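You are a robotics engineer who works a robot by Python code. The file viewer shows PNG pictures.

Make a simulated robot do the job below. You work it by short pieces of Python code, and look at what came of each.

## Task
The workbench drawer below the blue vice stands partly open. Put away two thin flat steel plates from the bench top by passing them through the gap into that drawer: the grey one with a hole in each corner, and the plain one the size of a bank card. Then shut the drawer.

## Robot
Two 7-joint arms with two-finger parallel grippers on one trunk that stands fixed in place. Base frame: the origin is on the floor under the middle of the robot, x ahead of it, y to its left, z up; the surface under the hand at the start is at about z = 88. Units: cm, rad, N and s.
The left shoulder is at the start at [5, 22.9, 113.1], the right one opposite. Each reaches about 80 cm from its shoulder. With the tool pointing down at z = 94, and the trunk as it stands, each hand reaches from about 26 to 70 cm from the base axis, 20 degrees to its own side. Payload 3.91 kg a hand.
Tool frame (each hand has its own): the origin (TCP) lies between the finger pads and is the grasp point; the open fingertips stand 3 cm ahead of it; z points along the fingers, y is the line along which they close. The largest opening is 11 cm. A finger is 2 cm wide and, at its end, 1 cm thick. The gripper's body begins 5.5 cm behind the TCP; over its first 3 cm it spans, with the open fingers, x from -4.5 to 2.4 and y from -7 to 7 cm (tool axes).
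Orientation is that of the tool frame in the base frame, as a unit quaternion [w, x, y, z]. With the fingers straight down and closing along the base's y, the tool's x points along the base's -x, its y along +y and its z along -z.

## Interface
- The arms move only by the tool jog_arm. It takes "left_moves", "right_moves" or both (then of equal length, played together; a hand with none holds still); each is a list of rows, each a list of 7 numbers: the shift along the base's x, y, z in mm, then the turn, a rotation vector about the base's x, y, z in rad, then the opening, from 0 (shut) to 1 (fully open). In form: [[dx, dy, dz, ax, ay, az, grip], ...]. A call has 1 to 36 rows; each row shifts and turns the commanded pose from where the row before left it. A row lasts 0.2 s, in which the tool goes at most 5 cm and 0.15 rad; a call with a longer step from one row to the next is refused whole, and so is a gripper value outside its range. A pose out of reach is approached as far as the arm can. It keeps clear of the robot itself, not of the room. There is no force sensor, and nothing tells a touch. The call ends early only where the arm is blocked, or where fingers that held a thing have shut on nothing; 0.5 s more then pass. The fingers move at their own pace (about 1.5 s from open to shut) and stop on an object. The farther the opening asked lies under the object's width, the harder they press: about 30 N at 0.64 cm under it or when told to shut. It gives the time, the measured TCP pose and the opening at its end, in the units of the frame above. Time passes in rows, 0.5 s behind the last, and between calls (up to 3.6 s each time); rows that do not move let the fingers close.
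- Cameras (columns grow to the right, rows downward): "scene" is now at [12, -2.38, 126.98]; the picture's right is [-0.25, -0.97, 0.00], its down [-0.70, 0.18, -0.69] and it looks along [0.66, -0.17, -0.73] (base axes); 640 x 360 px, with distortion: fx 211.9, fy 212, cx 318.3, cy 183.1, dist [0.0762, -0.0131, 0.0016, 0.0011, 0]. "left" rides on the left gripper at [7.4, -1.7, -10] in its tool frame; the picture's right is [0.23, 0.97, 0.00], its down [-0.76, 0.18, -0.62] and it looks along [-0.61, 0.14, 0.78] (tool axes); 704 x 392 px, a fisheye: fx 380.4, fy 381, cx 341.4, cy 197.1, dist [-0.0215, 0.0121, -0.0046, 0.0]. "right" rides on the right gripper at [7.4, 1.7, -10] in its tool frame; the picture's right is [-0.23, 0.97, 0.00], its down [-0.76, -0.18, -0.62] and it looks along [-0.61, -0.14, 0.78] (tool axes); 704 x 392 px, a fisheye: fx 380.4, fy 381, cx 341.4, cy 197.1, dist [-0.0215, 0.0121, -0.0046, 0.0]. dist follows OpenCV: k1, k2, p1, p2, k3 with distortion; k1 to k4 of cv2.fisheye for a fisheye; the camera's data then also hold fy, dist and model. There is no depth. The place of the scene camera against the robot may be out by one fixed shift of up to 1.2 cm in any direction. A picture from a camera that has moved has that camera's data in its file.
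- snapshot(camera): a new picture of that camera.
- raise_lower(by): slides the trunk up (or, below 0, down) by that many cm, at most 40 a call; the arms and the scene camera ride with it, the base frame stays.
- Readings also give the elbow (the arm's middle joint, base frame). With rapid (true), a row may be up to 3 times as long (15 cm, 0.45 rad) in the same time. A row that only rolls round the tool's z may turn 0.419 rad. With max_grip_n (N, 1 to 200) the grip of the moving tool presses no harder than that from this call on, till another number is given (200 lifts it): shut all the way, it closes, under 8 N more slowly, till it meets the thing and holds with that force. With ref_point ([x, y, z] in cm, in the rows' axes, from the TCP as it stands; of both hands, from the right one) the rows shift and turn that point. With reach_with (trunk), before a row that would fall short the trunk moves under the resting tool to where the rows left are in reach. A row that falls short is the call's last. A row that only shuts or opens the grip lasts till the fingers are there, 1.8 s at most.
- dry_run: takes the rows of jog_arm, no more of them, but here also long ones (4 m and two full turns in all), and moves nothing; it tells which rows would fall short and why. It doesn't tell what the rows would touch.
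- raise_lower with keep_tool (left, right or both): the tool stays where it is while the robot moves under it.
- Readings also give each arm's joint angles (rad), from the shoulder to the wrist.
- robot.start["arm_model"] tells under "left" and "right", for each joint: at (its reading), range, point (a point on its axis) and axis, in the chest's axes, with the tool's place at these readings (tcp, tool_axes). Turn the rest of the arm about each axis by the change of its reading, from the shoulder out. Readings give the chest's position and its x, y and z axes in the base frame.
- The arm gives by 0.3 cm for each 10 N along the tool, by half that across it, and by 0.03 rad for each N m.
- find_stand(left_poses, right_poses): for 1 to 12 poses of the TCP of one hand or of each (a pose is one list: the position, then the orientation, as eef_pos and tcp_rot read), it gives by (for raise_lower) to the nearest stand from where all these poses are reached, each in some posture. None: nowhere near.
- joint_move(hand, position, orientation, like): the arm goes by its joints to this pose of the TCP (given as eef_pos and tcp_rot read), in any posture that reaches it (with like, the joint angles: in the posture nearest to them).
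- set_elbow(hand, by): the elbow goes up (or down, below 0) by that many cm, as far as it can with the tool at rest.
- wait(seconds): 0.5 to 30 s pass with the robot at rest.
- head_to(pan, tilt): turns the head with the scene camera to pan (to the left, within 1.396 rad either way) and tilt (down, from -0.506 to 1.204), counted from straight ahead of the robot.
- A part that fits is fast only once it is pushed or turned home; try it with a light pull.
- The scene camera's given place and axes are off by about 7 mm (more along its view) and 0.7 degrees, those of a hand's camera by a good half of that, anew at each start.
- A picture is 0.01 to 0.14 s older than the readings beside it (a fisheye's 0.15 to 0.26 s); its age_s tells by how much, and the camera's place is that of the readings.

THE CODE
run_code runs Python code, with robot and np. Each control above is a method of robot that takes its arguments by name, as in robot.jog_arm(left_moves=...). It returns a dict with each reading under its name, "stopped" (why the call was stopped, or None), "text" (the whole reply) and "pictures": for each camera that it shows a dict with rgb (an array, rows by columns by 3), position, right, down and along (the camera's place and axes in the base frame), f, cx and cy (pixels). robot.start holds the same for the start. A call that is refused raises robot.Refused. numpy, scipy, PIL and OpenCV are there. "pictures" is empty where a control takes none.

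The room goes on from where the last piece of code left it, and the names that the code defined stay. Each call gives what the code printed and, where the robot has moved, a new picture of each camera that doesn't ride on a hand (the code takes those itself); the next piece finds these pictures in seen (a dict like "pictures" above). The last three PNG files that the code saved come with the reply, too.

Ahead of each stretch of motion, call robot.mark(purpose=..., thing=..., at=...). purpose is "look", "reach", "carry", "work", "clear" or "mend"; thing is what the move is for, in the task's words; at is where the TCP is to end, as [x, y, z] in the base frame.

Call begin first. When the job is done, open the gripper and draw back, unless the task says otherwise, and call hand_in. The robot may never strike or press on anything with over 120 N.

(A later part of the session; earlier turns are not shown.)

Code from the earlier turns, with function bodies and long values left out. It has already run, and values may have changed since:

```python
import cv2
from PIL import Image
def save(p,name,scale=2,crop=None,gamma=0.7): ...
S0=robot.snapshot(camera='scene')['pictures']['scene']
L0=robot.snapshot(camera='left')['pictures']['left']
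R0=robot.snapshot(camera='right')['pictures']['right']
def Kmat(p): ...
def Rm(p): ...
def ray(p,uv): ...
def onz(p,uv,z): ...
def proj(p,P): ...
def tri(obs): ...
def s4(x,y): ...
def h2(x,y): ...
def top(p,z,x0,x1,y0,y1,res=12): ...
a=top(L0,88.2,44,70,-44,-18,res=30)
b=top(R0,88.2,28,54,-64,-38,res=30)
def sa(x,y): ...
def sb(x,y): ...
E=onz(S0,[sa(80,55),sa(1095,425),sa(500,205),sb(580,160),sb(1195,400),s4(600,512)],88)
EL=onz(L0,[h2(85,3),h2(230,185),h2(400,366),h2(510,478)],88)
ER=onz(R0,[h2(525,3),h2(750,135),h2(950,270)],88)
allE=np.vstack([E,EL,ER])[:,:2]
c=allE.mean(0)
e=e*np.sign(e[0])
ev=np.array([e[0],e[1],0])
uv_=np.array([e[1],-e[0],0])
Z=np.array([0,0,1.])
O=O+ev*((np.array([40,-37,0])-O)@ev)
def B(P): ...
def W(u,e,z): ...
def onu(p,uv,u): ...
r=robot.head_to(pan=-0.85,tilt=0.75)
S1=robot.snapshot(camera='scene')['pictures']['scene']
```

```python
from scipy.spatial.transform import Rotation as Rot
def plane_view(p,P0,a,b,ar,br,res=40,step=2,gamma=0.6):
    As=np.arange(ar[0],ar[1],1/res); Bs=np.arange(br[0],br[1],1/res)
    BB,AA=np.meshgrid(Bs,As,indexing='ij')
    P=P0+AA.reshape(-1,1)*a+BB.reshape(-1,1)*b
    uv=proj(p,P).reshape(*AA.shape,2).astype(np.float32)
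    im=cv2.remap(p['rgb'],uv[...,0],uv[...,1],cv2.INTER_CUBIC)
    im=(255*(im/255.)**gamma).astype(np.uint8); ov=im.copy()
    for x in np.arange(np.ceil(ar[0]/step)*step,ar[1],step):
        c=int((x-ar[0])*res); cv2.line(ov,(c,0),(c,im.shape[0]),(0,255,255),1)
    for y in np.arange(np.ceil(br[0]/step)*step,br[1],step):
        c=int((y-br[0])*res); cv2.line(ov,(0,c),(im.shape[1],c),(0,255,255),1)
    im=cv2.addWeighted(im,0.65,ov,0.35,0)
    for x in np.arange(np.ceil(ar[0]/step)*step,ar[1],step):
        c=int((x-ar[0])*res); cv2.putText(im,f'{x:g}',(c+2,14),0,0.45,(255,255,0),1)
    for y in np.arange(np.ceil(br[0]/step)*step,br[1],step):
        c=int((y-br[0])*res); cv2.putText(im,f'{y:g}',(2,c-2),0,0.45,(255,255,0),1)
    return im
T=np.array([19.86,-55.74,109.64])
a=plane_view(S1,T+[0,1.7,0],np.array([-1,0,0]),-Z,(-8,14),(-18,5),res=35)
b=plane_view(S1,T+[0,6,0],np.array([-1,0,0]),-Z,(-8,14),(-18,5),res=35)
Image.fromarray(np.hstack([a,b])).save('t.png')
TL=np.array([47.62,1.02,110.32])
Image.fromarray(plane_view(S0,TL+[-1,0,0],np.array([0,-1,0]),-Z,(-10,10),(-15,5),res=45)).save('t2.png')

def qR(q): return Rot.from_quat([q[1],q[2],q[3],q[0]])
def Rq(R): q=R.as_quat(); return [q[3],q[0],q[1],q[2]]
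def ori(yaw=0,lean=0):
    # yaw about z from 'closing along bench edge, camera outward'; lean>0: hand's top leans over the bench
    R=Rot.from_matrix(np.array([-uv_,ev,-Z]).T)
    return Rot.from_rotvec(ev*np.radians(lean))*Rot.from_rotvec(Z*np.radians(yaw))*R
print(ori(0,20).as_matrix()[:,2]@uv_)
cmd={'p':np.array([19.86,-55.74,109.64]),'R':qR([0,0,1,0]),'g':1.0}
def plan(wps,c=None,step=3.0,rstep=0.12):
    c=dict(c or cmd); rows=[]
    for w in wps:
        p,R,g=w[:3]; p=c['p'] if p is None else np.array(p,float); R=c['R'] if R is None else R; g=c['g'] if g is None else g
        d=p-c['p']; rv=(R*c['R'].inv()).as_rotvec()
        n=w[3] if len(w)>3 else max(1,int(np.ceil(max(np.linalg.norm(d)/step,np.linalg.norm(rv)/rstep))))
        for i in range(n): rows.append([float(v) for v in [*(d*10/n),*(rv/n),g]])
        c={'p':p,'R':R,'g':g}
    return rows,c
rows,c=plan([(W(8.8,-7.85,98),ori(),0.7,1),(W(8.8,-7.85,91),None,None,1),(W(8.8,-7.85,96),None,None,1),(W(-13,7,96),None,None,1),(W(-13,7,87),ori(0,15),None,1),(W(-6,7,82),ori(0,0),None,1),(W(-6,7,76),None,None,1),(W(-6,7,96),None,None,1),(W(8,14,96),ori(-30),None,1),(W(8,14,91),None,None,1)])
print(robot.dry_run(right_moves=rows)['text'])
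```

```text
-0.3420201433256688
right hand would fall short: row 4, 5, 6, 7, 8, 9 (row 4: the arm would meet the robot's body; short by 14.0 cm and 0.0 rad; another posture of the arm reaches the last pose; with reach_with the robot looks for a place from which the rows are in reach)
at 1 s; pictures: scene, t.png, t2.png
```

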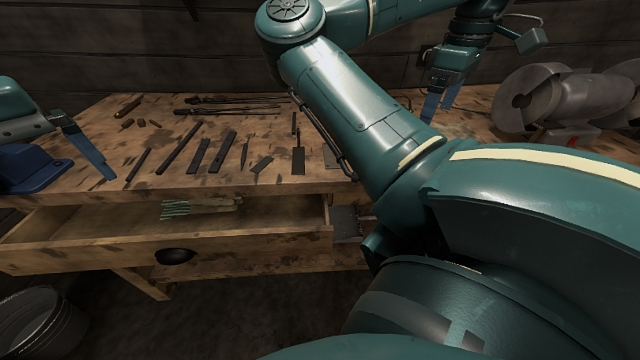

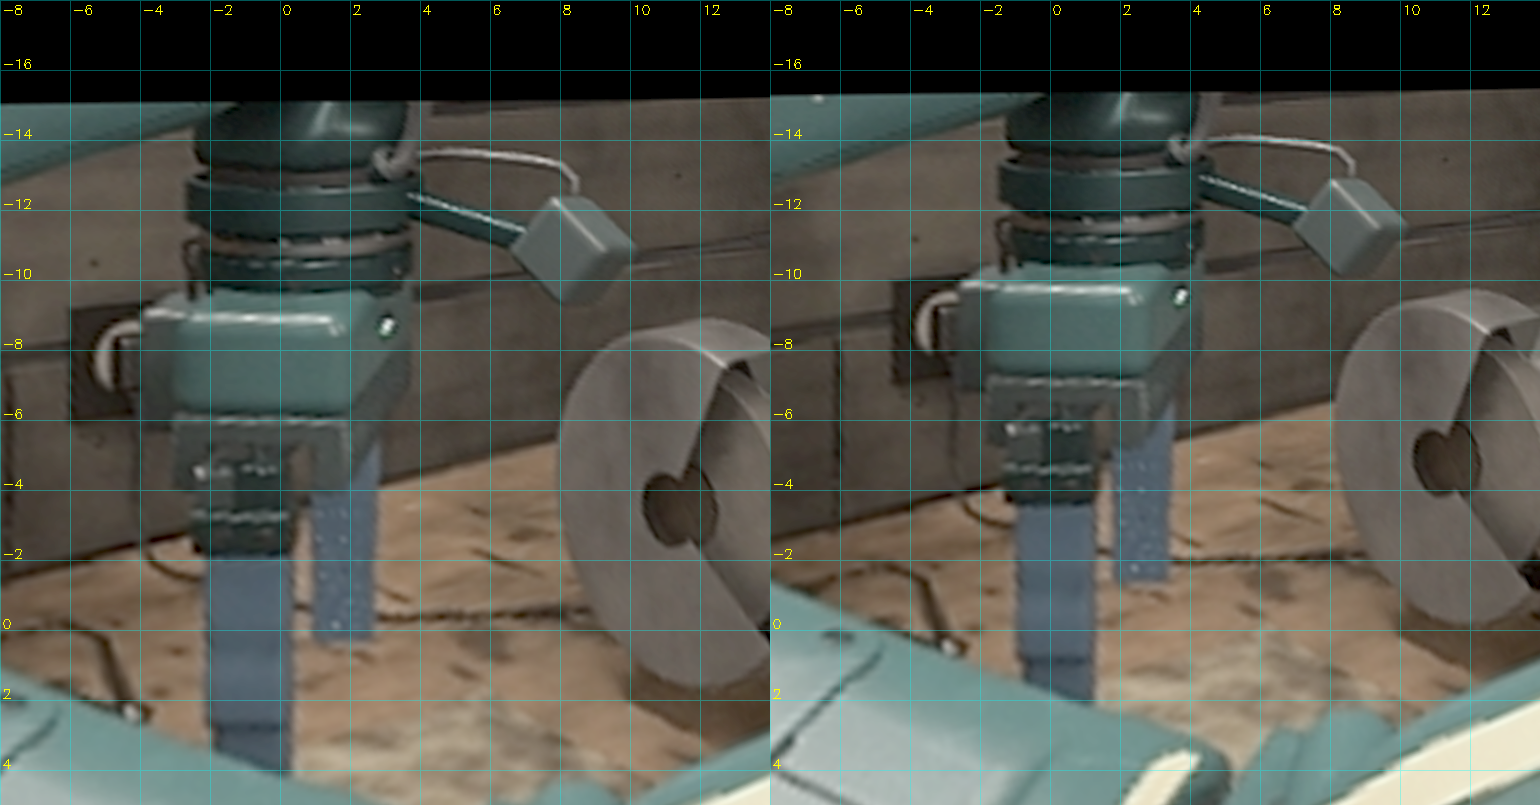

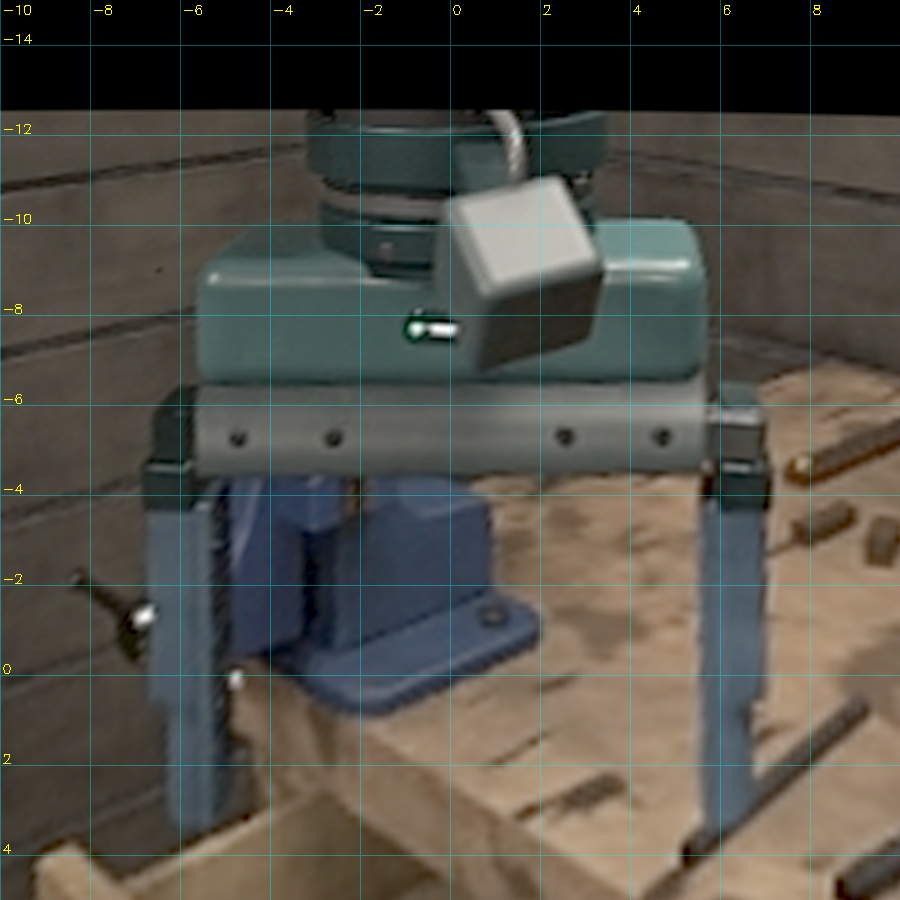

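```python
from scipy.optimize import least_squares
AM=robot.start['arm_model']
def fk(h,q,chest=np.array([0.05,0.03,113.16])):
    m=AM[h]; R=np.eye(3); t=np.zeros(3); pts=[]
    for i in range(7):
        a=np.array(m['axis'][i]); a=a/np.linalg.norm(a); p=np.array(m['point'][i])
        pts.append(R@p+t+chest)
        Ri=Rot.from_rotvec(a*(q[i]-m['at'][i])).as_matrix()
        t=R@(p-Ri@p)+t; R=R@Ri
    return R@np.array(m['tcp'])+t+chest, R@np.array(m['tool_axes']).T, np.array(pts)
def swivel(pts):
    s,e,w=pts[1],pts[3],pts[5]; n=(w-s)/np.linalg.norm(w-s); up=Z-n*(Z@n); up/=np.linalg.norm(up); side=np.cross(n,up)
    return np.arctan2((e-s)@side,(e-s)@up)   # + = elbow to the right
def ik(h,p,R,sw,q0,cz=113.16):
    ch=np.array([0.05,0.03,cz])
    def f(q):
        P,M,pts=fk(h,q,ch); d=(swivel(pts)-sw+np.pi)%(2*np.pi)-np.pi
        return np.r_[P-p,30*Rot.from_matrix(M@R.as_matrix().T).as_rotvec(),10*d]
    rg=np.array(AM[h]['range'])
    s=least_squares(f,np.clip(q0,rg[:,0]+1e-3,rg[:,1]-1e-3),bounds=(rg[:,0],rg[:,1]))
    return s.x,s.cost,fk(h,s.x,ch)[2]
q0=np.array(AM['right']['at']); print(np.degrees(swivel(fk('right',q0)[2])))
for name,p,R in [('start',T,cmd['R']),('above plate',W(8.8,-7.85,98),ori()),('plate',W(8.8,-7.85,91),ori()),('over drawer',W(-13,7,96),ori()),('tilt',W(-12,7,87),ori(0,15)),('in',W(-6,7,76),ori()),('card',W(8,14,91),ori(-30))]:
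    print(name,p); q=q0
    for sw in range(-75,91,15):
        q,cst,pts=ik('right',p,R,np.radians(sw),q)
        print('  ',sw,q,round(cst,3),pts[3])
```

```text
-87.61093867376017
start [ 19.86 -55.74 109.64]
   -75 [ 2.02  0.12  1.33  1.88 -2.05 -1.6  -2.06] 0.0 [ 32.4  -28.48 126.78]
   -60 [ 2.22  0.08  1.46  1.88 -2.21 -1.42 -1.95] 0.0 [ 29.35 -27.41 131.97]
   -45 [ 2.43  0.08  1.61  1.88 -2.39 -1.26 -1.8 ] 0.0 [ 25.17 -27.19 136.43]
   -30 [ 2.64  0.1   1.75  1.88 -2.61 -1.13 -1.62] 0.0 [ 20.14 -27.85 139.85]
   -15 [ 2.84  0.15  1.88  1.88 -2.86 -1.05 -1.4 ] 0.0 [ 14.63 -29.32 142.  ]
   0 [ 2.87  0.16  1.88  1.89 -2.86 -1.03 -1.4 ] 3.015 [ 13.81 -29.64 142.18]
   15 [ 2.9   0.17  1.89  1.9  -2.86 -1.02 -1.4 ] 12.009 [ 12.97 -29.95 142.35]
   30 [ 2.93  0.18  1.89  1.91 -2.86 -1.   -1.41] 26.985 [ 12.12 -30.25 142.49]
   45 [ 2.95  0.19  1.89  1.92 -2.86 -0.99 -1.41] 47.946 [ 11.26 -30.53 142.62]
   60 [ 2.97  0.2   1.89  1.92 -2.86 -0.98 -1.41] 75.009 [ 10.89 -30.86 142.61]
   75 [ 2.97  0.21  1.9   1.91 -2.86 -0.98 -1.41] 108.709 [ 10.88 -31.21 142.51]
   90 [ 2.97  0.22  1.9   1.9  -2.86 -0.98 -1.4 ] 149.105 [ 10.87 -31.57 142.41]
above plate [ 40.75 -48.98  98.  ]
   -75 [ 1.82 -0.17  1.73  1.65 -1.81 -1.44 -0.65] 0.0 [ 35.05 -19.67 120.56]
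   -60 [ 2.01 -0.12  1.94  1.65 -2.   -1.25 -0.58] 0.0 [ 33.46 -21.1  125.61]
   -45 [ 2.18 -0.03  2.14  1.65 -2.22 -1.08 -0.47] 0.0 [ 31.18 -23.58 129.94]
   -30 [ 2.33  0.08  2.31  1.65 -2.48 -0.95 -0.31] 0.0 [ 28.38 -26.92 133.27]
   -15 [ 2.46  0.22  2.47  1.65 -2.79 -0.85 -0.1 ] 0.0 [ 25.24 -30.9  135.36]
   0 [ 2.49  0.27  2.51  1.66 -2.86 -0.83 -0.05] 1.912 [ 24.15 -32.28 135.78]
   15 [ 2.51  0.29  2.52  1.67 -2.86 -0.81 -0.06] 9.776 [ 23.61 -32.92 135.95]
   30 [ 2.53  0.31  2.52  1.68 -2.86 -0.79 -0.07] 23.715 [ 23.06 -33.56 136.1 ]
   45 [ 2.55  0.34  2.53  1.7  -2.86 -0.77 -0.08] 43.723 [ 22.48 -34.21 136.24]
   60 [ 2.57  0.36  2.54  1.71 -2.86 -0.75 -0.1 ] 69.791 [ 21.88 -34.86 136.35]
   75 [ 2.59  0.38  2.54  1.72 -2.86 -0.73 -0.11] 101.909 [ 21.27 -35.52 136.44]
   90 [ 2.61  0.41  2.54  1.74 -2.86 -0.71 -0.12] 140.067 [ 20.63 -36.19 136.5 ]
plate [ 40.75 -48.98  91.  ]
   -75 [ 1.71 -0.15  1.83  1.65 -1.69 -1.33 -0.67] 0.0 [ 35.76 -20.15 116.96]
   -60 [ 1.89 -0.08  2.03  1.65 -1.88 -1.14 -0.63] 0.0 [ 34.81 -22.07 122.03]
   -45 [ 2.05  0.02  2.22  1.65 -2.1  -0.96 -0.54] 0.0 [ 33.09 -24.95 126.37]
   -30 [ 2.19  0.14  2.39  1.65 -2.38 -0.81 -0.38] 0.0 [ 30.71 -28.61 129.71]
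   -15 [ 2.31  0.29  2.54  1.65 -2.73 -0.7  -0.14] 0.0 [ 27.83 -32.79 131.8 ]
   0 [ 2.36  0.34  2.57  1.67 -2.83 -0.68 -0.09] 1.993 [ 26.47 -34.32 132.53]
   15 [ 2.4   0.38  2.57  1.69 -2.86 -0.66 -0.09] 9.572 [ 25.4  -35.29 133.07]
   30 [ 2.43  0.4   2.57  1.71 -2.86 -0.64 -0.11] 23.073 [ 24.67 -36.01 133.35]
   45 [ 2.46  0.43  2.57  1.73 -2.86 -0.62 -0.13] 42.589 [ 23.89 -36.76 133.58]
   60 [ 2.48  0.46  2.57  1.75 -2.86 -0.59 -0.15] 68.075 [ 23.08 -37.54 133.77]
   75 [ 2.51  0.49  2.57  1.77 -2.86 -0.56 -0.17] 99.489 [ 22.24 -38.34 133.89]
   90 [ 2.54  0.52  2.57  1.79 -2.86 -0.53 -0.2 ] 136.793 [ 21.38 -39.17 133.96]
over drawer [ 36.1  -23.01  96.  ]
   -75 [ 2.44 -0.4   2.57  2.12 -2.12 -0.92 -0.29] 43.11 [ 24.92 -11.75 134.29]
   -60 [ 2.45 -0.4   2.57  2.13 -2.12 -0.92 -0.3 ] 29.136 [ 24.74 -11.75 134.46]
   -45 [ 2.46 -0.4   2.57  2.13 -2.12 -0.92 -0.3 ] 21.963 [ 24.56 -11.75 134.62]
   -30 [ 2.47 -0.4   2.57  2.14 -2.12 -0.92 -0.3 ] 21.588 [ 24.37 -11.75 134.79]
   -15 [ 2.48 -0.4   2.57  2.15 -2.12 -0.92 -0.3 ] 28.009 [ 24.18 -11.75 134.97]
   0 [ 2.49 -0.4   2.57  2.15 -2.13 -0.92 -0.31] 41.222 [ 23.97 -11.75 135.15]
   15 [ 2.5  -0.4   2.57  2.16 -2.13 -0.92 -0.31] 61.224 [ 23.75 -11.75 135.33]
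   30 [ 2.51 -0.4   2.57  2.17 -2.13 -0.91 -0.31] 88.011 [ 23.52 -11.75 135.53]
   45 [ 2.53 -0.38  2.57  2.18 -2.14 -0.9  -0.32] 121.527 [ 23.26 -12.3  136.  ]
   60 [ 2.58 -0.28  2.57  2.22 -2.2  -0.85 -0.36] 160.318 [ 22.4  -15.31 137.79]
   75 [ 2.97  0.4   2.57  2.49 -2.86 -0.26 -0.13] 186.388 [ 11.58 -36.03 140.53]
   90 [ 2.97  0.47  2.57  2.51 -2.86 -0.18 -0.16] 217.371 [ 11.43 -37.78 139.65]
tilt [ 36.8  -23.73  87.  ]
   -75 [ 2.1  -0.4   2.54  1.95 -1.97 -1.04 -0.31] 20.298 [ 30.95 -11.79 126.24]
   -60 [ 2.12 -0.4   2.57  1.96 -1.99 -1.02 -0.29] 8.156 [ 30.68 -11.75 126.74]
   -45 [ 2.12 -0.4   2.57  1.96 -1.99 -1.02 -0.29] 2.749 [ 30.63 -11.75 126.84]
   -30 [ 2.12 -0.4   2.57  1.96 -2.   -1.02 -0.29] 4.177 [ 30.57 -11.75 126.94]
   -15 [ 2.13 -0.4   2.57  1.96 -2.   -1.03 -0.28] 12.44 [ 30.52 -11.75 127.05]
   0 [ 2.13 -0.4   2.57  1.96 -2.   -1.03 -0.28] 27.536 [ 30.46 -11.75 127.15]
   15 [ 2.14 -0.39  2.57  1.96 -2.02 -1.03 -0.28] 49.407 [ 30.54 -12.21 127.36]
   30 [ 2.14 -0.35  2.57  1.95 -2.04 -1.03 -0.29] 77.712 [ 30.71 -13.11 127.7 ]
   45 [ 2.15 -0.32  2.57  1.95 -2.06 -1.02 -0.29] 112.379 [ 30.81 -14.05 128.1 ]
   60 [ 2.17 -0.29  2.57  1.95 -2.08 -1.02 -0.3 ] 153.364 [ 30.85 -15.05 128.59]
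   75 [ 2.18 -0.25  2.57  1.96 -2.1  -1.01 -0.32] 200.593 [ 30.78 -16.18 129.22]
   90 [ 2.21 -0.21  2.57  1.97 -2.13 -1.   -0.34] 253.913 [ 30.55 -17.57 130.08]
in [ 41.   -28.01  76.  ]
   -75 [ 1.73 -0.4   2.44  1.76 -1.58 -0.8  -0.49] 13.303 [ 33.95 -11.93 116.36]
   -60 [ 1.79 -0.4   2.52  1.79 -1.61 -0.72 -0.48] 4.173 [ 33.72 -11.83 117.76]
   -45 [ 1.82 -0.4   2.57  1.81 -1.64 -0.66 -0.46] 0.213 [ 33.54 -11.75 118.62]
   -30 [ 1.82 -0.4   2.57  1.8  -1.65 -0.67 -0.44] 2.638 [ 33.53 -11.75 118.65]
   -15 [ 1.82 -0.39  2.57  1.79 -1.67 -0.67 -0.43] 11.87 [ 33.61 -11.98 118.69]
   0 [ 1.82 -0.38  2.57  1.78 -1.69 -0.67 -0.42] 27.805 [ 33.77 -12.43 118.74]
   15 [ 1.82 -0.36  2.57  1.77 -1.71 -0.68 -0.41] 50.43 [ 33.92 -12.88 118.81]
   30 [ 1.82 -0.35  2.57  1.76 -1.73 -0.68 -0.4 ] 79.749 [ 34.05 -13.31 118.88]
   45 [ 1.82 -0.33  2.57  1.75 -1.75 -0.69 -0.39] 115.767 [ 34.17 -13.74 118.97]
   60 [ 1.83 -0.32  2.57  1.74 -1.77 -0.69 -0.39] 158.486 [ 34.28 -14.16 119.07]
   75 [ 1.83 -0.31  2.57  1.73 -1.79 -0.7  -0.38] 207.907 [ 34.38 -14.59 119.19]
   90 [ 1.83 -0.29  2.57  1.72 -1.81 -0.71 -0.38] 264.031 [ 34.46 -15.01 119.33]
card [ 55.79 -33.12  91.  ]
   -75 [ 1.68 -0.39  1.86  1.25 -1.75 -1.37  0.5 ] 0.0 [ 34.34 -12.83 115.73]
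   -60 [ 1.82 -0.33  2.13  1.25 -1.97 -1.22  0.54] 0.0 [ 34.25 -14.47 119.62]
   -45 [ 1.95 -0.23  2.38  1.25 -2.22 -1.08  0.63] 0.0 [ 33.94 -17.03 122.97]
   -30 [ 2.02 -0.14  2.57  1.25 -2.44 -0.99  0.73] 0.117 [ 33.55 -19.74 125.13]
   -15 [ 2.02 -0.13  2.57  1.24 -2.44 -1.    0.72] 4.737 [ 33.58 -20.06 125.13]
   0 [ 2.02 -0.12  2.57  1.23 -2.45 -1.01  0.72] 16.097 [ 33.6  -20.37 125.15]
   15 [ 2.02 -0.11  2.57  1.23 -2.45 -1.01  0.71] 34.195 [ 33.61 -20.66 125.18]
   30 [ 2.03 -0.1   2.57  1.22 -2.45 -1.02  0.71] 59.035 [ 33.6  -20.94 125.24]
   45 [ 2.03 -0.09  2.57  1.22 -2.45 -1.02  0.7 ] 90.614 [ 33.59 -21.22 125.31]
   60 [ 2.03 -0.08  2.57  1.22 -2.45 -1.03  0.7 ] 128.932 [ 33.57 -21.49 125.4 ]
   75 [ 2.03 -0.07  2.57  1.22 -2.45 -1.03  0.69] 173.985 [ 33.53 -21.75 125.52]
   90 [ 2.04 -0.06  2.57  1.22 -2.45 -1.03  0.68] 225.768 [ 33.48 -22.01 125.65]
at 1 s; pictures: none, as the robot has not moved
```

```python
rng=np.random.default_rng(0); rg=np.array(AM['right']['range'])
for name,p,R in [('above plate',W(8.8,-7.85,104),ori()),('plate',W(8.8,-7.85,91),ori()),('tilt',W(-12,7,87),ori(0,15)),('in',W(-6,7,76),ori()),('card',W(8,14,91),ori(-30))]:
    print(name,p)
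    for sw in (45,70,95,120,150,180):
        sols=[]
        for seed in ([1.5,1,-1.5,1.7,-1.2,1.4,0],[1.5,1,-1.5,1.7,1.9,-1.4,0],[1.5,1,-1.5,1.7,-1.2,1.4,2],[1.5,1,-1.5,1.7,1.9,-1.4,2],[1.5,1,-1.5,1.7,-1.2,1.4,-2],[1.5,1,-1.5,1.7,1.9,-1.4,-2]):
            q,cst,pts=ik('right',p,R,np.radians(sw),np.array(seed,float))
            if cst<1e-3 and not any(np.abs(q-s).max()<0.05 for s in sols):
                sols.append(q); print('  ',sw,q,pts[3])
```

```text
above plate [ 40.75 -48.98 104.  ]
   95 [ 2.12  1.39 -1.9   1.6  -1.47  1.78 -2.14] [ 11.67 -53.04 116.48]
   95 [ 2.12  1.39 -1.9   1.6   1.67 -1.78  1.  ] [ 11.66 -53.04 116.48]
plate [ 40.75 -48.98  91.  ]
   95 [ 0.85  1.4  -0.84  1.65 -1.68  1.59 -2.14] [ 10.97 -53.17 109.7 ]
   95 [ 0.84  1.4  -0.84  1.65  1.46 -1.59  1.  ] [ 10.96 -53.17 109.7 ]
   120 [ 0.38  1.11 -0.1   1.65 -1.99  1.9  -2.23] [ 12.09 -50.59 101.04]
   120 [ 0.38  1.11 -0.1   1.65  1.15 -1.9   0.92] [ 12.08 -50.59 101.04]
tilt [ 36.8  -23.73  87.  ]
   70 [ 1.87  1.01 -2.21  2.   -1.3   1.13 -1.52] [ 22.4  -48.3  117.29]
   70 [ 1.87  1.01 -2.21  2.    1.85 -1.13  1.62] [ 22.39 -48.31 117.29]
   95 [ 1.15  1.09 -1.33  2.   -1.54  1.5  -1.46] [ 19.98 -49.4  106.98]
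   95 [ 1.15  1.09 -1.33  2.    1.6  -1.5   1.68] [ 19.97 -49.41 106.98]
   120 [ 0.61  0.88 -0.62  2.   -1.77  1.87 -1.5 ] [ 18.21 -45.96  97.07]
   120 [ 0.61  0.88 -0.62  2.    1.37 -1.87  1.64] [ 18.2  -45.96  97.07]
in [ 41.   -28.01  76.  ]
   70 [ 1.49  0.96 -2.08  1.82 -1.78  1.03 -1.42] [ 24.1  -47.28 110.73]
   70 [ 1.49  0.96 -2.08  1.82  1.36 -1.03  1.72] [ 24.1  -47.29 110.73]
   95 [ 0.88  1.   -1.29  1.82 -2.    1.36 -1.53] [ 19.58 -47.94 101.96]
   95 [ 0.88  1.   -1.29  1.82  1.14 -1.36  1.61] [ 19.57 -47.94 101.96]
   120 [ 0.43  0.81 -0.65  1.82 -2.25  1.66 -1.72] [ 15.83 -44.4   93.53]
   120 [ 0.43  0.81 -0.65  1.82  0.89 -1.66  1.42] [ 15.82 -44.4   93.53]
   150 [ 0.23  0.44 -0.2   1.82 -2.64  1.93 -2.05] [ 13.31 -35.59  86.05]
   150 [ 0.23  0.44 -0.2   1.82  0.5  -1.93  1.1 ] [ 13.3  -35.59  86.05]
card [ 55.79 -33.12  91.  ]
   45 [ 2.02  0.6  -2.55  1.25 -0.93  1.08 -1.53] [ 29.42 -39.46 122.96]
   45 [ 2.02  0.6  -2.55  1.25  2.22 -1.08  1.61] [ 29.41 -39.47 122.97]
   70 [ 1.77  0.77 -2.04  1.25 -1.32  1.32 -1.41] [ 28.32 -43.08 117.07]
   70 [ 1.77  0.77 -2.04  1.25  1.82 -1.32  1.73] [ 28.31 -43.08 117.07]
   95 [ 1.43  0.81 -1.43  1.25 -1.68  1.57 -1.39] [ 27.72 -43.89 110.14]
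   95 [ 1.43  0.81 -1.43  1.25  1.46 -1.57  1.75] [ 27.71 -43.9  110.14]
   120 [ 1.11  0.7  -0.86  1.25 -2.04  1.82 -1.46] [ 27.74 -41.74 103.47]
   120 [ 1.11  0.7  -0.86  1.25  1.1  -1.82  1.68] [ 27.73 -41.75 103.47]
at 1 s; pictures: none, as the robot has not moved
```

```python
def sim(qa,qb,cz=113.16):
    ch=np.array([0.05,0.03,cz]); Pa=fk('right',qa,ch)[0]; Pb=fk('right',qb,ch)[0]
    for s in np.linspace(0,1,9):
        P,M,pts=fk('right',qa+(qb-qa)*s,ch); d=Pb-Pa; t=np.clip((P-Pa)@d/(d@d),0,1)
        print('  ',round(s,2),'tcp',P,'dev',round(np.linalg.norm(P-Pa-t*d),1),'elbowB',B(pts[3])[0],'wristB',B(pts[5])[0])
for seed in ([0.85,1.4,-0.84,1.65,-1.68,1.59,-2.14],[0.85,1.4,-0.84,1.65,1.46,-1.59,1.]):
    q,cst,pts=ik('right',W(8.8,-7.85,99),ori(),np.radians(110),np.array(seed)); print(q,cst); sim(q0,q)
for dz in (0,8,15):
  for e1,e2 in ((4,4),(5,11)):
    Wd=lambda u,e,z:W(u,e,z-dz)
    rows,c=plan([(Wd(8.8,-7.85,98),ori(),0.7,1),(Wd(8.8,-7.85,91),None,None,1),(Wd(8.8,-7.85,95),None,None,1),(Wd(-12,e1,95),ori(0,15),None,1),(Wd(-12,e1,87),ori(0,20),None,1),(Wd(-6,e1,82),ori(0,0),None,1),(Wd(-6,e1,76),None,None,1),(Wd(-6,e1,94),None,None,1),(Wd(8,14,95),ori(-30),None,1),(Wd(8,14,91),None,None,1),(Wd(8,14,94),None,None,1),(Wd(-6,e2,94),ori(),None,1),(Wd(-6,e2,76),ori(),None,1)])
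    print(dz,e1,e2,robot.dry_run(right_moves=rows)['text'])
```

```text
[ 0.81  1.32 -0.5   1.64 -1.73  1.9  -2.15] 7.53626239935307e-24
   0.0 tcp [ 19.94 -55.68 109.69] dev 0.0 elbowB [ -9.59   0.65 122.13] wristB [ -0.98 -27.39 128.69]
   0.12 tcp [  9.29 -64.76 117.83] dev 16.2 elbowB [ -6.94  -2.49 118.5 ] wristB [ -2.57 -28.91 132.17]
   0.25 tcp [  3.5  -66.63 133.62] dev 31.0 elbowB [ -5.15  -6.12 115.06] wristB [ -3.6  -27.94 135.68]
   0.38 tcp [  8.05 -60.97 149.98] dev 42.3 elbowB [ -4.19 -10.11 112.04] wristB [ -3.56 -24.74 138.3 ]
   0.5 tcp [ 22.76 -51.32 157.96] dev 48.6 elbowB [ -3.98 -14.36 109.63] wristB [ -2.26 -19.99 139.11]
   0.62 tcp [ 40.88 -42.98 152.13] dev 48.9 elbowB [ -4.41 -18.7  107.98] wristB [  0.15 -14.75 137.44]
   0.75 tcp [ 52.88 -39.97 134.4 ] dev 38.4 elbowB [ -5.38 -22.98 107.22] wristB [  3.24 -10.24 133.05]
   0.88 tcp [ 52.46 -42.88 113.35] dev 19.5 elbowB [ -6.74 -27.02 107.39] wristB [  6.36  -7.64 126.27]
   1.0 tcp [ 40.75 -48.98  99.  ] dev 0.0 elbowB [ -8.36 -30.66 108.53] wristB [  8.8   -7.85 118.  ]
[ 0.81  1.32 -0.5   1.64  1.41 -1.9   0.99] 6.515737583269056e-24
   0.0 tcp [ 19.94 -55.68 109.69] dev 0.0 elbowB [ -9.59   0.65 122.13] wristB [ -0.98 -27.39 128.69]
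   0.12 tcp [ 20.22 -62.9  114.8 ] dev 8.9 elbowB [ -6.93  -2.49 118.49] wristB [ -2.57 -28.91 132.16]
   0.25 tcp [ 21.83 -67.36 122.61] dev 17.5 elbowB [ -5.15  -6.12 115.05] wristB [ -3.6  -27.95 135.67]
   0.38 tcp [ 26.51 -67.84 130.09] dev 24.6 elbowB [ -4.19 -10.12 112.03] wristB [ -3.56 -24.74 138.29]
   0.5 tcp [ 34.15 -64.85 133.52] dev 29.2 elbowB [ -3.98 -14.36 109.62] wristB [ -2.26 -20.   139.1 ]
   0.62 tcp [ 42.34 -60.08 130.51] dev 29.6 elbowB [ -4.42 -18.7  107.97] wristB [  0.15 -14.76 137.43]
   0.75 tcp [ 47.48 -55.32 121.45] dev 23.6 elbowB [ -5.38 -22.98 107.21] wristB [  3.24 -10.25 133.04]
   0.88 tcp [ 46.94 -51.6  109.53] dev 12.5 elbowB [ -6.74 -27.03 107.39] wristB [  6.36  -7.65 126.27]
   1.0 tcp [ 40.75 -48.98  99.  ] dev 0.0 elbowB [ -8.36 -30.66 108.53] wristB [  8.8   -7.86 118.  ]
0 4 4 right hand would fall short: row 4, 5, 6, 7, 8, 9, 12, 13 (row 4: the arm would meet the robot's body; short by 7.2 cm and 0.087 rad; another posture of the arm reaches the last pose; with reach_with the robot looks for a place from which the rows are in reach)
0 5 11 right hand would fall short: row 4, 5, 6, 7, 8, 9, 12, 13 (row 4: the arm would meet the robot's body; short by 6.1 cm and 0.07 rad; another posture of the arm reaches the last pose; with reach_with the robot looks for a place from which the rows are in reach)
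8 4 4 right hand would fall short: row 4, 8, 12 (row 4: the arm would meet the robot's body; short by 2.2 cm and 0.017 rad; another posture of the arm reaches the last pose; with reach_with the robot looks for a place from which the rows are in reach)
8 5 11 right hand would fall short: row 4, 5, 8, 12, 13 (row 4: the arm would meet the robot's body; short by 3.4 cm and 0.035 rad; another posture of the arm reaches the last pose; with reach_with the robot looks for a place from which the rows are in reach)
15 4 4 every row is in reach
15 5 11 right hand would fall short: row 4, 12, 13 (row 4: joint 2, 3 at its end (1 is at the shoulder); short by 1.0 cm and 0.0 rad; another posture of the arm reaches the last pose; with reach_with the robot looks for a place from which the rows are in reach)
at 1 s; pictures: scene
```

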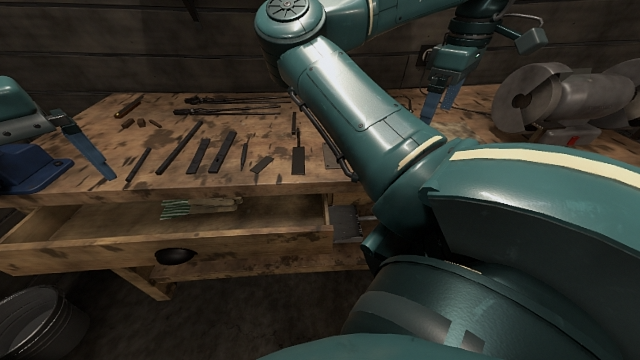

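```python
print('grinder',B(onz(S1,[(1230/2.5,335/2.5),(1340/2.5,365/2.5)],88)),B(onz(S1,[(1230/2.5,270/2.5),(1305/2.5,250/2.5)],103)))
tgt=W(6.0,-7.85,101)
q,cst,pts=ik('right',tgt,ori(),np.radians(102),np.array([0.85,1.4,-0.84,1.65,1.46,-1.59,1.])); print(q,cst)
robot.mark(purpose='reach',thing='grey steel plate with a hole in each corner',at=[float(v) for v in W(8.8,-7.85,91)])
try:
    r=robot.joint_move(hand='right',position=[float(v) for v in tgt],orientation=[float(v) for v in Rq(ori())],like=[float(v) for v in q])
    print(r['text']); cmd={'p':tgt,'R':ori(),'g':1.0}
except robot.Refused as ex: print('refused',ex)
```

```text
grinder [[ 21.28 -64.44  88.  ]
 [ 13.14 -72.53  88.  ]] [[  9.29 -48.28 103.  ]
 [ 13.16 -58.45 103.  ]]
[ 1.16  1.45 -0.9   1.76  1.57 -1.84  1.09] 5.967520636556145e-28
time_s: 8.8
left_eef_pos: [47.62, 1.03, 110.31]
left_tcp_rot: [-0.001, -0.001, 1.0, 0.0]
left_gripper_width: 10.98
left_joint angles: [1.995, 0.201, -1.663, 1.326, -1.166, 1.665, -2.014]
left_elbow: [33.12, 27.02, 125.81]
right_eef_pos: [38.79, -47.03, 100.97]
right_tcp_rot: [0.001, 0.388, 0.922, -0.001]
right_gripper_width: 10.98
right_joint angles: [1.136, 1.443, -0.874, 1.759, 1.564, -1.841, 1.093]
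right_elbow: [10.37, -53.51, 112.07]
trunk travel left (down, up): [-35.1, 15.2]
chest position: [0.05, 0.03, 113.18]
chest axes: [[1.0, 0.0, 0.0], [0.0, 1.0, -0.0001], [0.0, 0.0001, 1.0]]
head pan, tilt: [-0.85, 0.749]
at 9 s; pictures: scene
```

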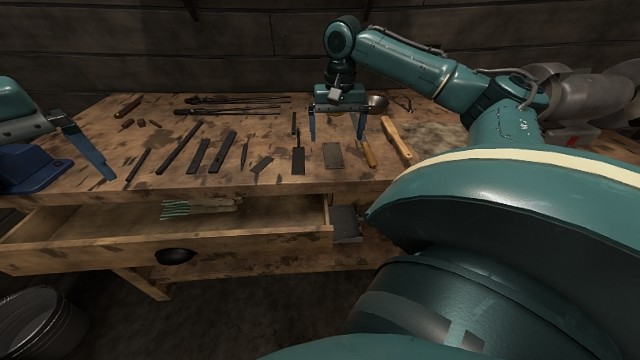

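```python
def snap(c): return robot.snapshot(camera=c)['pictures'][c]
S2=snap('scene'); R1=snap('right')
save(S2,'s.png',4,(230,40,640,260))
save(R1,'r.png',2)
# bench-frame top view: columns = -e, rows = -u
def btop(p,z,ur,er,res=40,step=2): return plane_view(p,W(0,0,z),-ev,-uv_,(-er[1],-er[0]),(-ur[1],-ur[0]),res,step,0.8)
Image.fromarray(btop(R1,88.15,(2,24),(-16,0),res=45)).save('t.png')
```

```text
at 9 s; pictures: s.png, r.png, t.png
```

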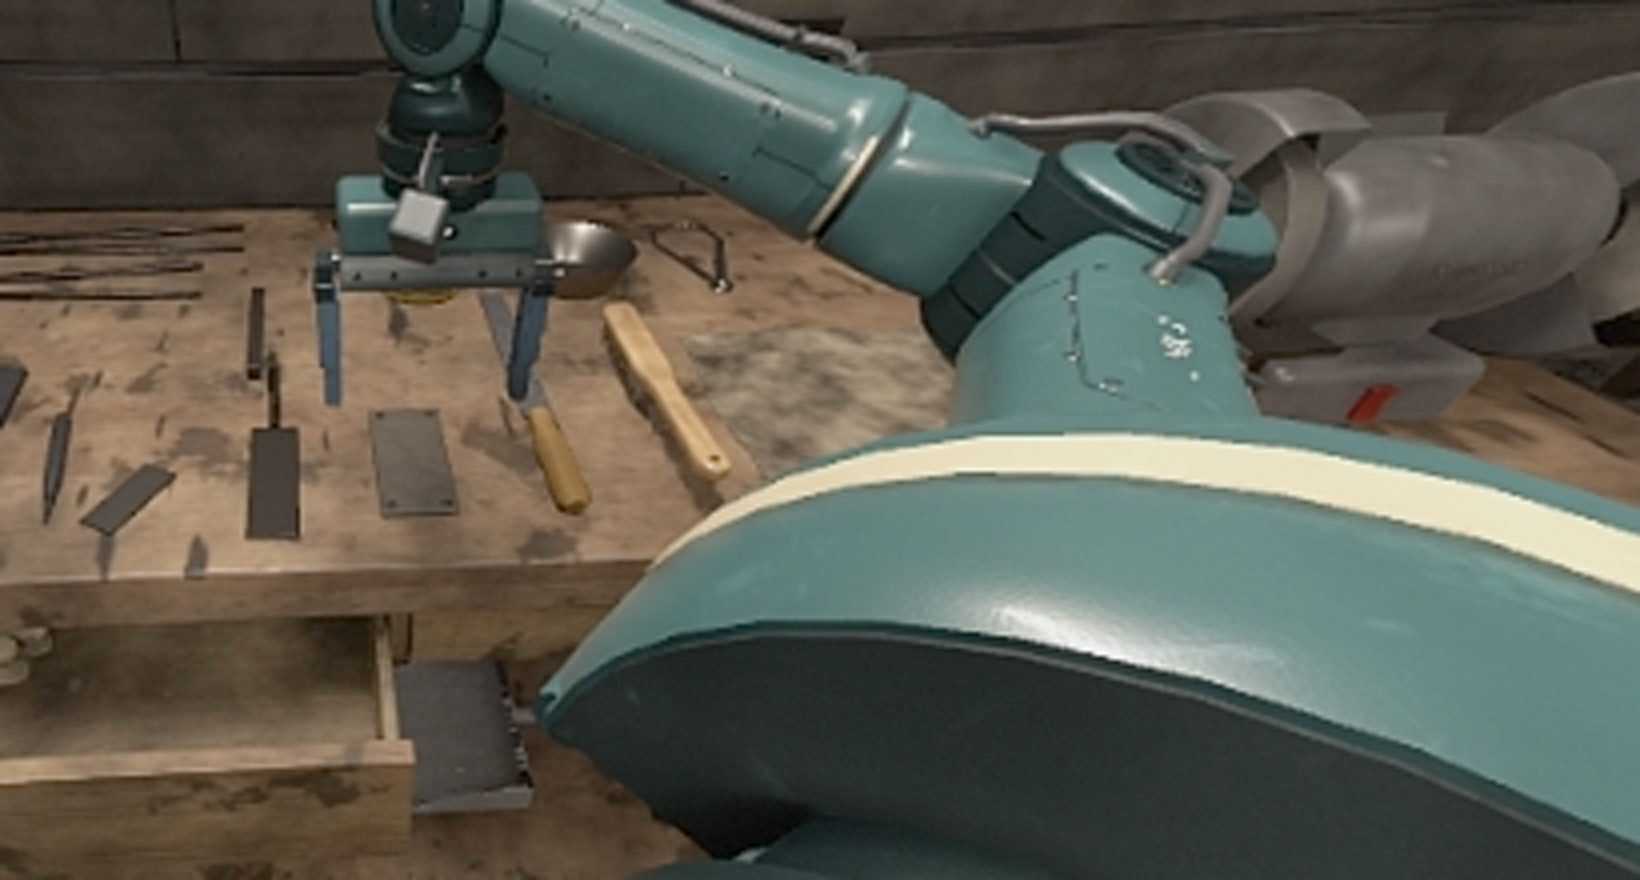

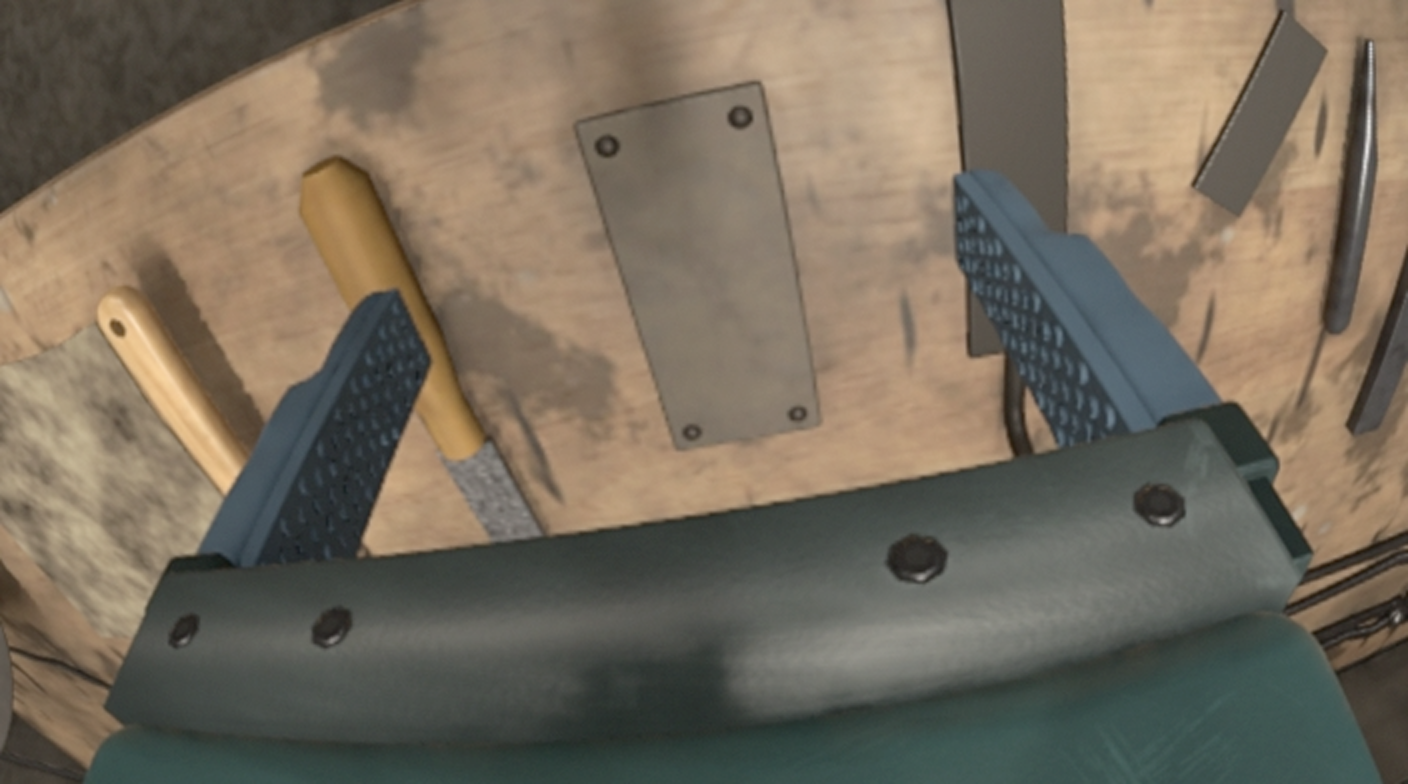

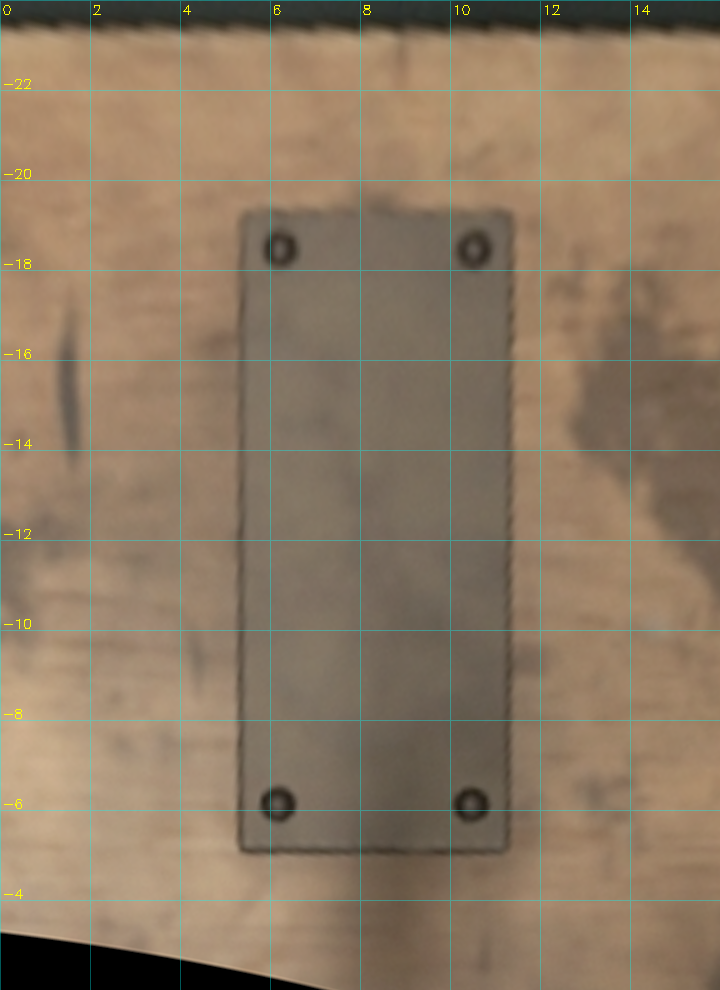

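```python
def pose(r,h='right'): return np.array(r[h+'_eef_pos']),qR(r[h+'_tcp_rot'])
P1,Rt1=pose(r)
tips=np.array([[1,5.49,3],[-1,5.49,3],[1,-5.49,3],[-1,-5.49,3],[1,6.49,3],[1,-6.49,3]])
print(proj(R1,P1+Rt1.apply(tips)))
print('scene',proj(S2,P1+Rt1.apply(tips)))
def zoom(p,crop,sc,pts=None,gamma=0.7):
    a=p['rgb'][crop[1]:crop[3],crop[0]:crop[2]]; a=(255*(a/255.)**gamma).astype(np.uint8)
    a=cv2.resize(a,None,fx=sc,fy=sc,interpolation=cv2.INTER_CUBIC)
    if pts is not None:
        for u,v in pts: cv2.circle(a,(int((u-crop[0]+.5)*sc),int((v-crop[1]+.5)*sc)),3,(255,0,0),-1)
    return a
pp=proj(R1,P1+Rt1.apply(tips))
Image.fromarray(np.hstack([zoom(R1,(165,130,235,200),10,pp),zoom(R1,(455,75,525,145),10,pp)])).save('t.png')
Image.fromarray(zoom(S2,(295,95,380,175),10,proj(S2,P1+Rt1.apply(tips)))).save('s.png')
for a,b in [((882,365),(606,146)),((938,399),(740,117)),((749,502),(691,432)),((546,205),(118,327))]:
    X,res=tri([(R0,h2(*a)),(R1,h2(*b))]); print(B(X),res)
```

```text
[[475.42  94.25]
 [477.63 137.93]
 [209.99 149.11]
 [227.86 186.06]
 [499.04  90.74]
 [190.31 154.33]]
scene [[313.34 141.01]
 [313.08 136.96]
 [355.28 139.68]
 [353.96 135.69]
 [309.5  141.12]
 [359.1  139.55]]
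[[  6.22 -10.48  88.4 ]] [array([ 1. , -1.3]), array([0.3, 2.7])]
[[ 6.21 -6.18 88.4 ]] [array([ 0.9, -1.1]), array([0.2, 2.4])]
[[ 18.31 -10.51  88.45]] [array([ 0.3, -0.7]), array([0.2, 1.2])]
[[  5.75 -29.51  92.05]] [array([ 1.4, -2.2]), array([0.5, 2.7])]
at 9 s; pictures: t.png, s.png
```

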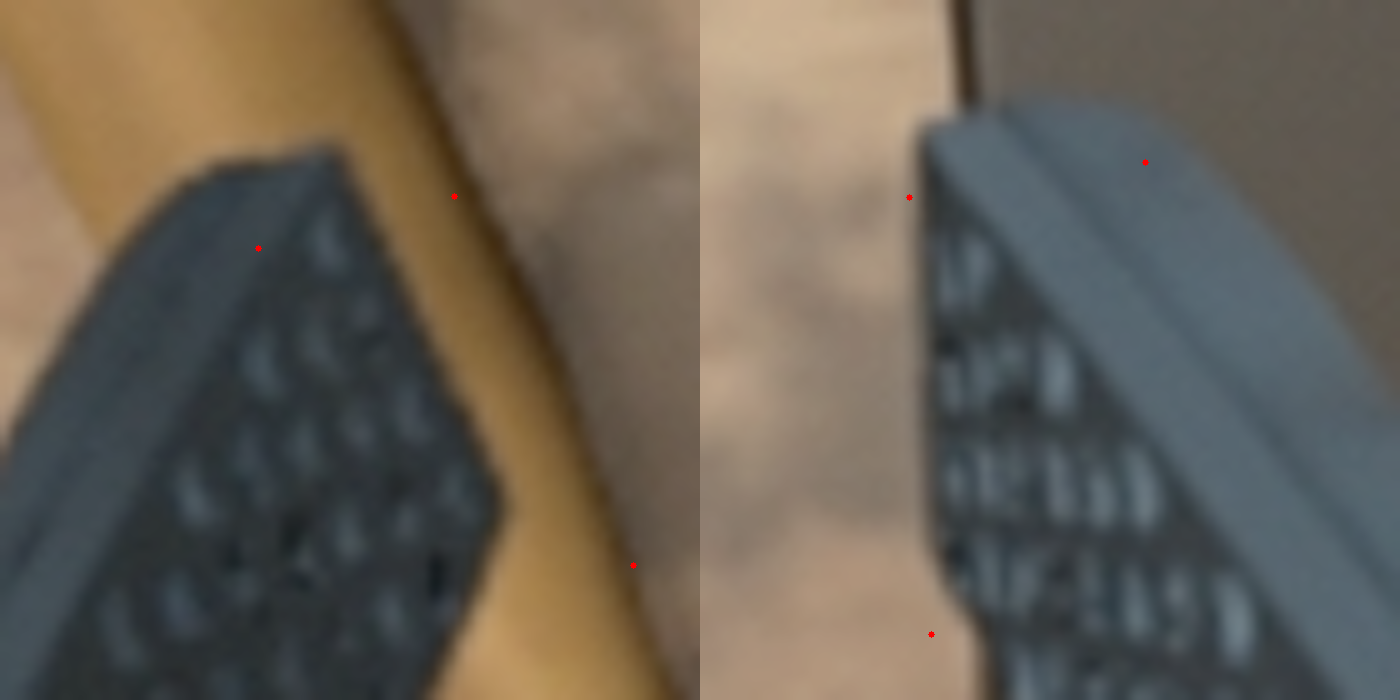

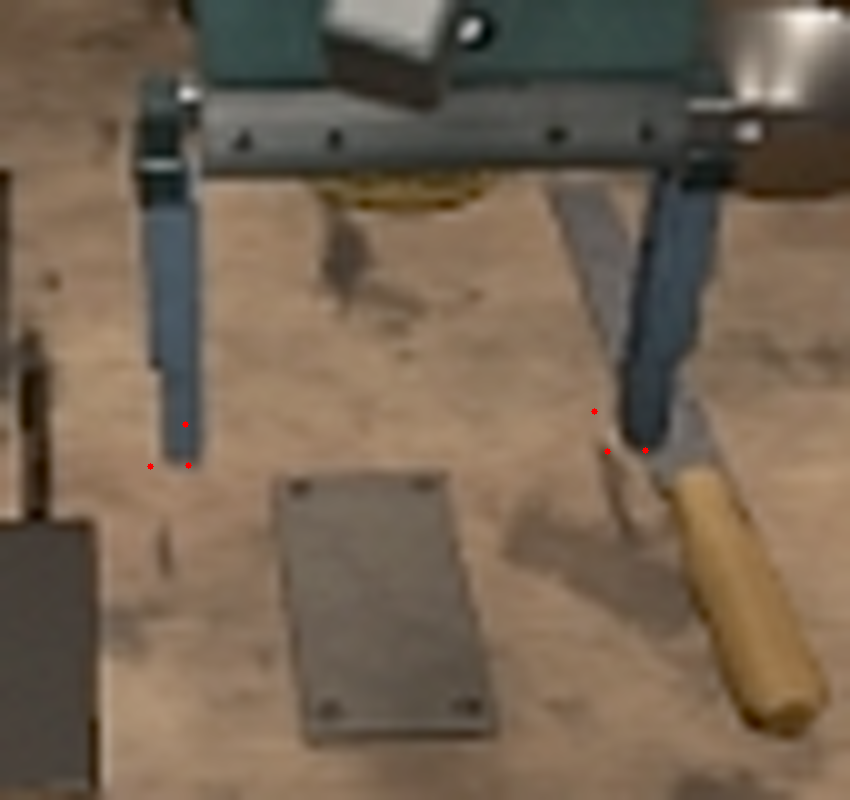

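```python
def corr(p,x):
    R=Rm(p); R2=R@Rot.from_rotvec(x[3:6]).as_matrix(); q=dict(p); q['position']=np.array(p['position'])+R@x[:3]
    q['right'],q['down'],q['along']=R2.T; return q
def rect(p,z,u0,e0,half,res):
    a=np.arange(-half,half,1/res); U,Ee=np.meshgrid(u0+a,e0+a,indexing='ij')
    P=O+U.reshape(-1,1)*uv_+Ee.reshape(-1,1)*ev+z*Z
    uv=proj(p,P).reshape(*U.shape,2).astype(np.float32)
    h,w=p['rgb'].shape[:2]
    if uv.min()<1 or uv[...,0].max()>w-2 or uv[...,1].max()>h-2: return None
    g=cv2.cvtColor(p['rgb'],cv2.COLOR_RGB2GRAY).astype(np.float32)
    return cv2.GaussianBlur(cv2.remap(g,uv[...,0],uv[...,1],cv2.INTER_CUBIC),(0,0),1.5)
def match(pa,pb,u,e,z=88.1,half=1.3,res=15):
    A=rect(pa,z,u,e,half,res); Bb=rect(pb,z,u,e,half+1,res)
    if A is None or Bb is None or A.std()<4: return None
    m=cv2.matchTemplate(Bb,A,cv2.TM_CCOEFF_NORMED); _,mx,_,(j,i)=cv2.minMaxLoc(m)
    if mx<0.93 or min(i,j)<1 or max(i,j)>m.shape[0]-2: return None
    H=np.array([[m[i+1,j]+m[i-1,j]-2*mx,(m[i+1,j+1]+m[i-1,j-1]-m[i+1,j-1]-m[i-1,j+1])/4],[0,m[i,j+1]+m[i,j-1]-2*mx]]);H[1,0]=H[0,1]
    if np.linalg.eigvalsh(-H).min()<0.004: return None
    d=np.array([i,j])-np.linalg.solve(H,[(m[i+1,j]-m[i-1,j])/2,(m[i,j+1]-m[i,j-1])/2]); d=d/res-1
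    return proj(pa,W(u,e,z))[0],proj(pb,W(u+d[0],e+d[1],z))[0],(u,e)
pairs=[]
for (na,pa),(nb,pb) in [(('r',R1),('r',R0)),(('r',R1),('s',S2)),(('r',R1),('s',S0)),(('r',R0),('s',S2)),(('l',L0),('s',S2)),(('l',L0),('r',R1)),(('s',S0),('s',S2))]:
    ms=[m for u in np.arange(2,30,1.5) for e in np.arange(-45,40,1.5) if (m:=match(pa,pb,u,e))]
    print(na,nb,len(ms))
    if ms: pairs.append((na,pa,nb,pb,np.array([m[0] for m in ms]),np.array([m[1] for m in ms])))
tipR=np.array([[455+22.0-.5,75+12.3-.5],[455+22.8-.5,75+56.2-.5],[165+33.9-.5,130+14.2-.5],[165+51.5-.5,130+50.2-.5]])
tipS=np.array([[295+20.1-.5,95+46.7-.5],[295+62.7-.5,95+45.2-.5]])
tipL=np.array([h2(946,292),h2(913,366),h2(410,183),h2(407,272)])
def resid(x):
    X={'r':x[:6],'s':x[6:12],'l':x[12:18]}; z=x[18]; out=[]
    for na,pa,nb,pb,ua,ub in pairs:
        out.append(((onz(corr(pa,X[na]),ua,z)-onz(corr(pb,X[nb]),ub,z))[:,:2]/0.08).ravel())
    tp=tips[:4]+[0,0,x[19]]
    out.append(((proj(corr(R1,X['r']),P1+Rt1.apply(tp))-tipR)/0.7).ravel())
    out.append(((proj(corr(S2,X['s']),P1+Rt1.apply(tp[[0,2]]))-tipS)/0.5).ravel())
    out.append(((proj(corr(L0,X['l']),TL+qR([-0.001,-0.001,1,0]).apply(tp))-tipL)/1.5).ravel())
    out+= [X['r']/np.r_[[.3]*3,[.005]*3],X['l']/np.r_[[.3]*3,[.005]*3],X['s']/np.r_[[.7]*3,[.01]*3],[x[19]/0.1]]
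    return np.concatenate(out)
s=least_squares(resid,np.r_[np.zeros(18),88,0],loss='soft_l1'); X=s.x
np.set_printoptions(precision=3,suppress=True)
print(X[:6],X[6:12],X[12:18],X[18:], np.median(np.abs(s.fun))); print(s.fun[-39:])
CR=lambda p:corr(p,X[:6]); CS=lambda p:corr(p,X[6:12]); CL=lambda p:corr(p,X[12:18])
Image.fromarray(btop(CR(R1),X[18]+0.1,(0,24),(-16,24),res=36)).save('t.png')
```

```text
r r 71
r s 96
r s 77
r s 66
l s 41
l r 30
s s 229
[ 0.024  0.15  -0.052  0.005  0.01  -0.009] [ 0.2   -0.687 -1.611 -0.016 -0.01  -0.005] [ 0.136  0.065 -0.459 -0.003  0.011 -0.001] [88.179  0.168] 0.4758671276691828
[-9.098  7.845 -7.305  7.036 13.505  0.835 12.814  2.302  1.113  1.159
 -2.322  1.721 -7.891  0.031 -8.244 -0.56  -1.086  1.055 -1.516 -0.424
  0.08   0.501 -0.173  1.004  1.994 -1.802  0.452  0.216 -1.53  -0.628
  2.185 -0.124  0.285 -0.982 -2.301 -1.597 -1.049 -0.474  1.685]
at 9 s; pictures: t.png
```

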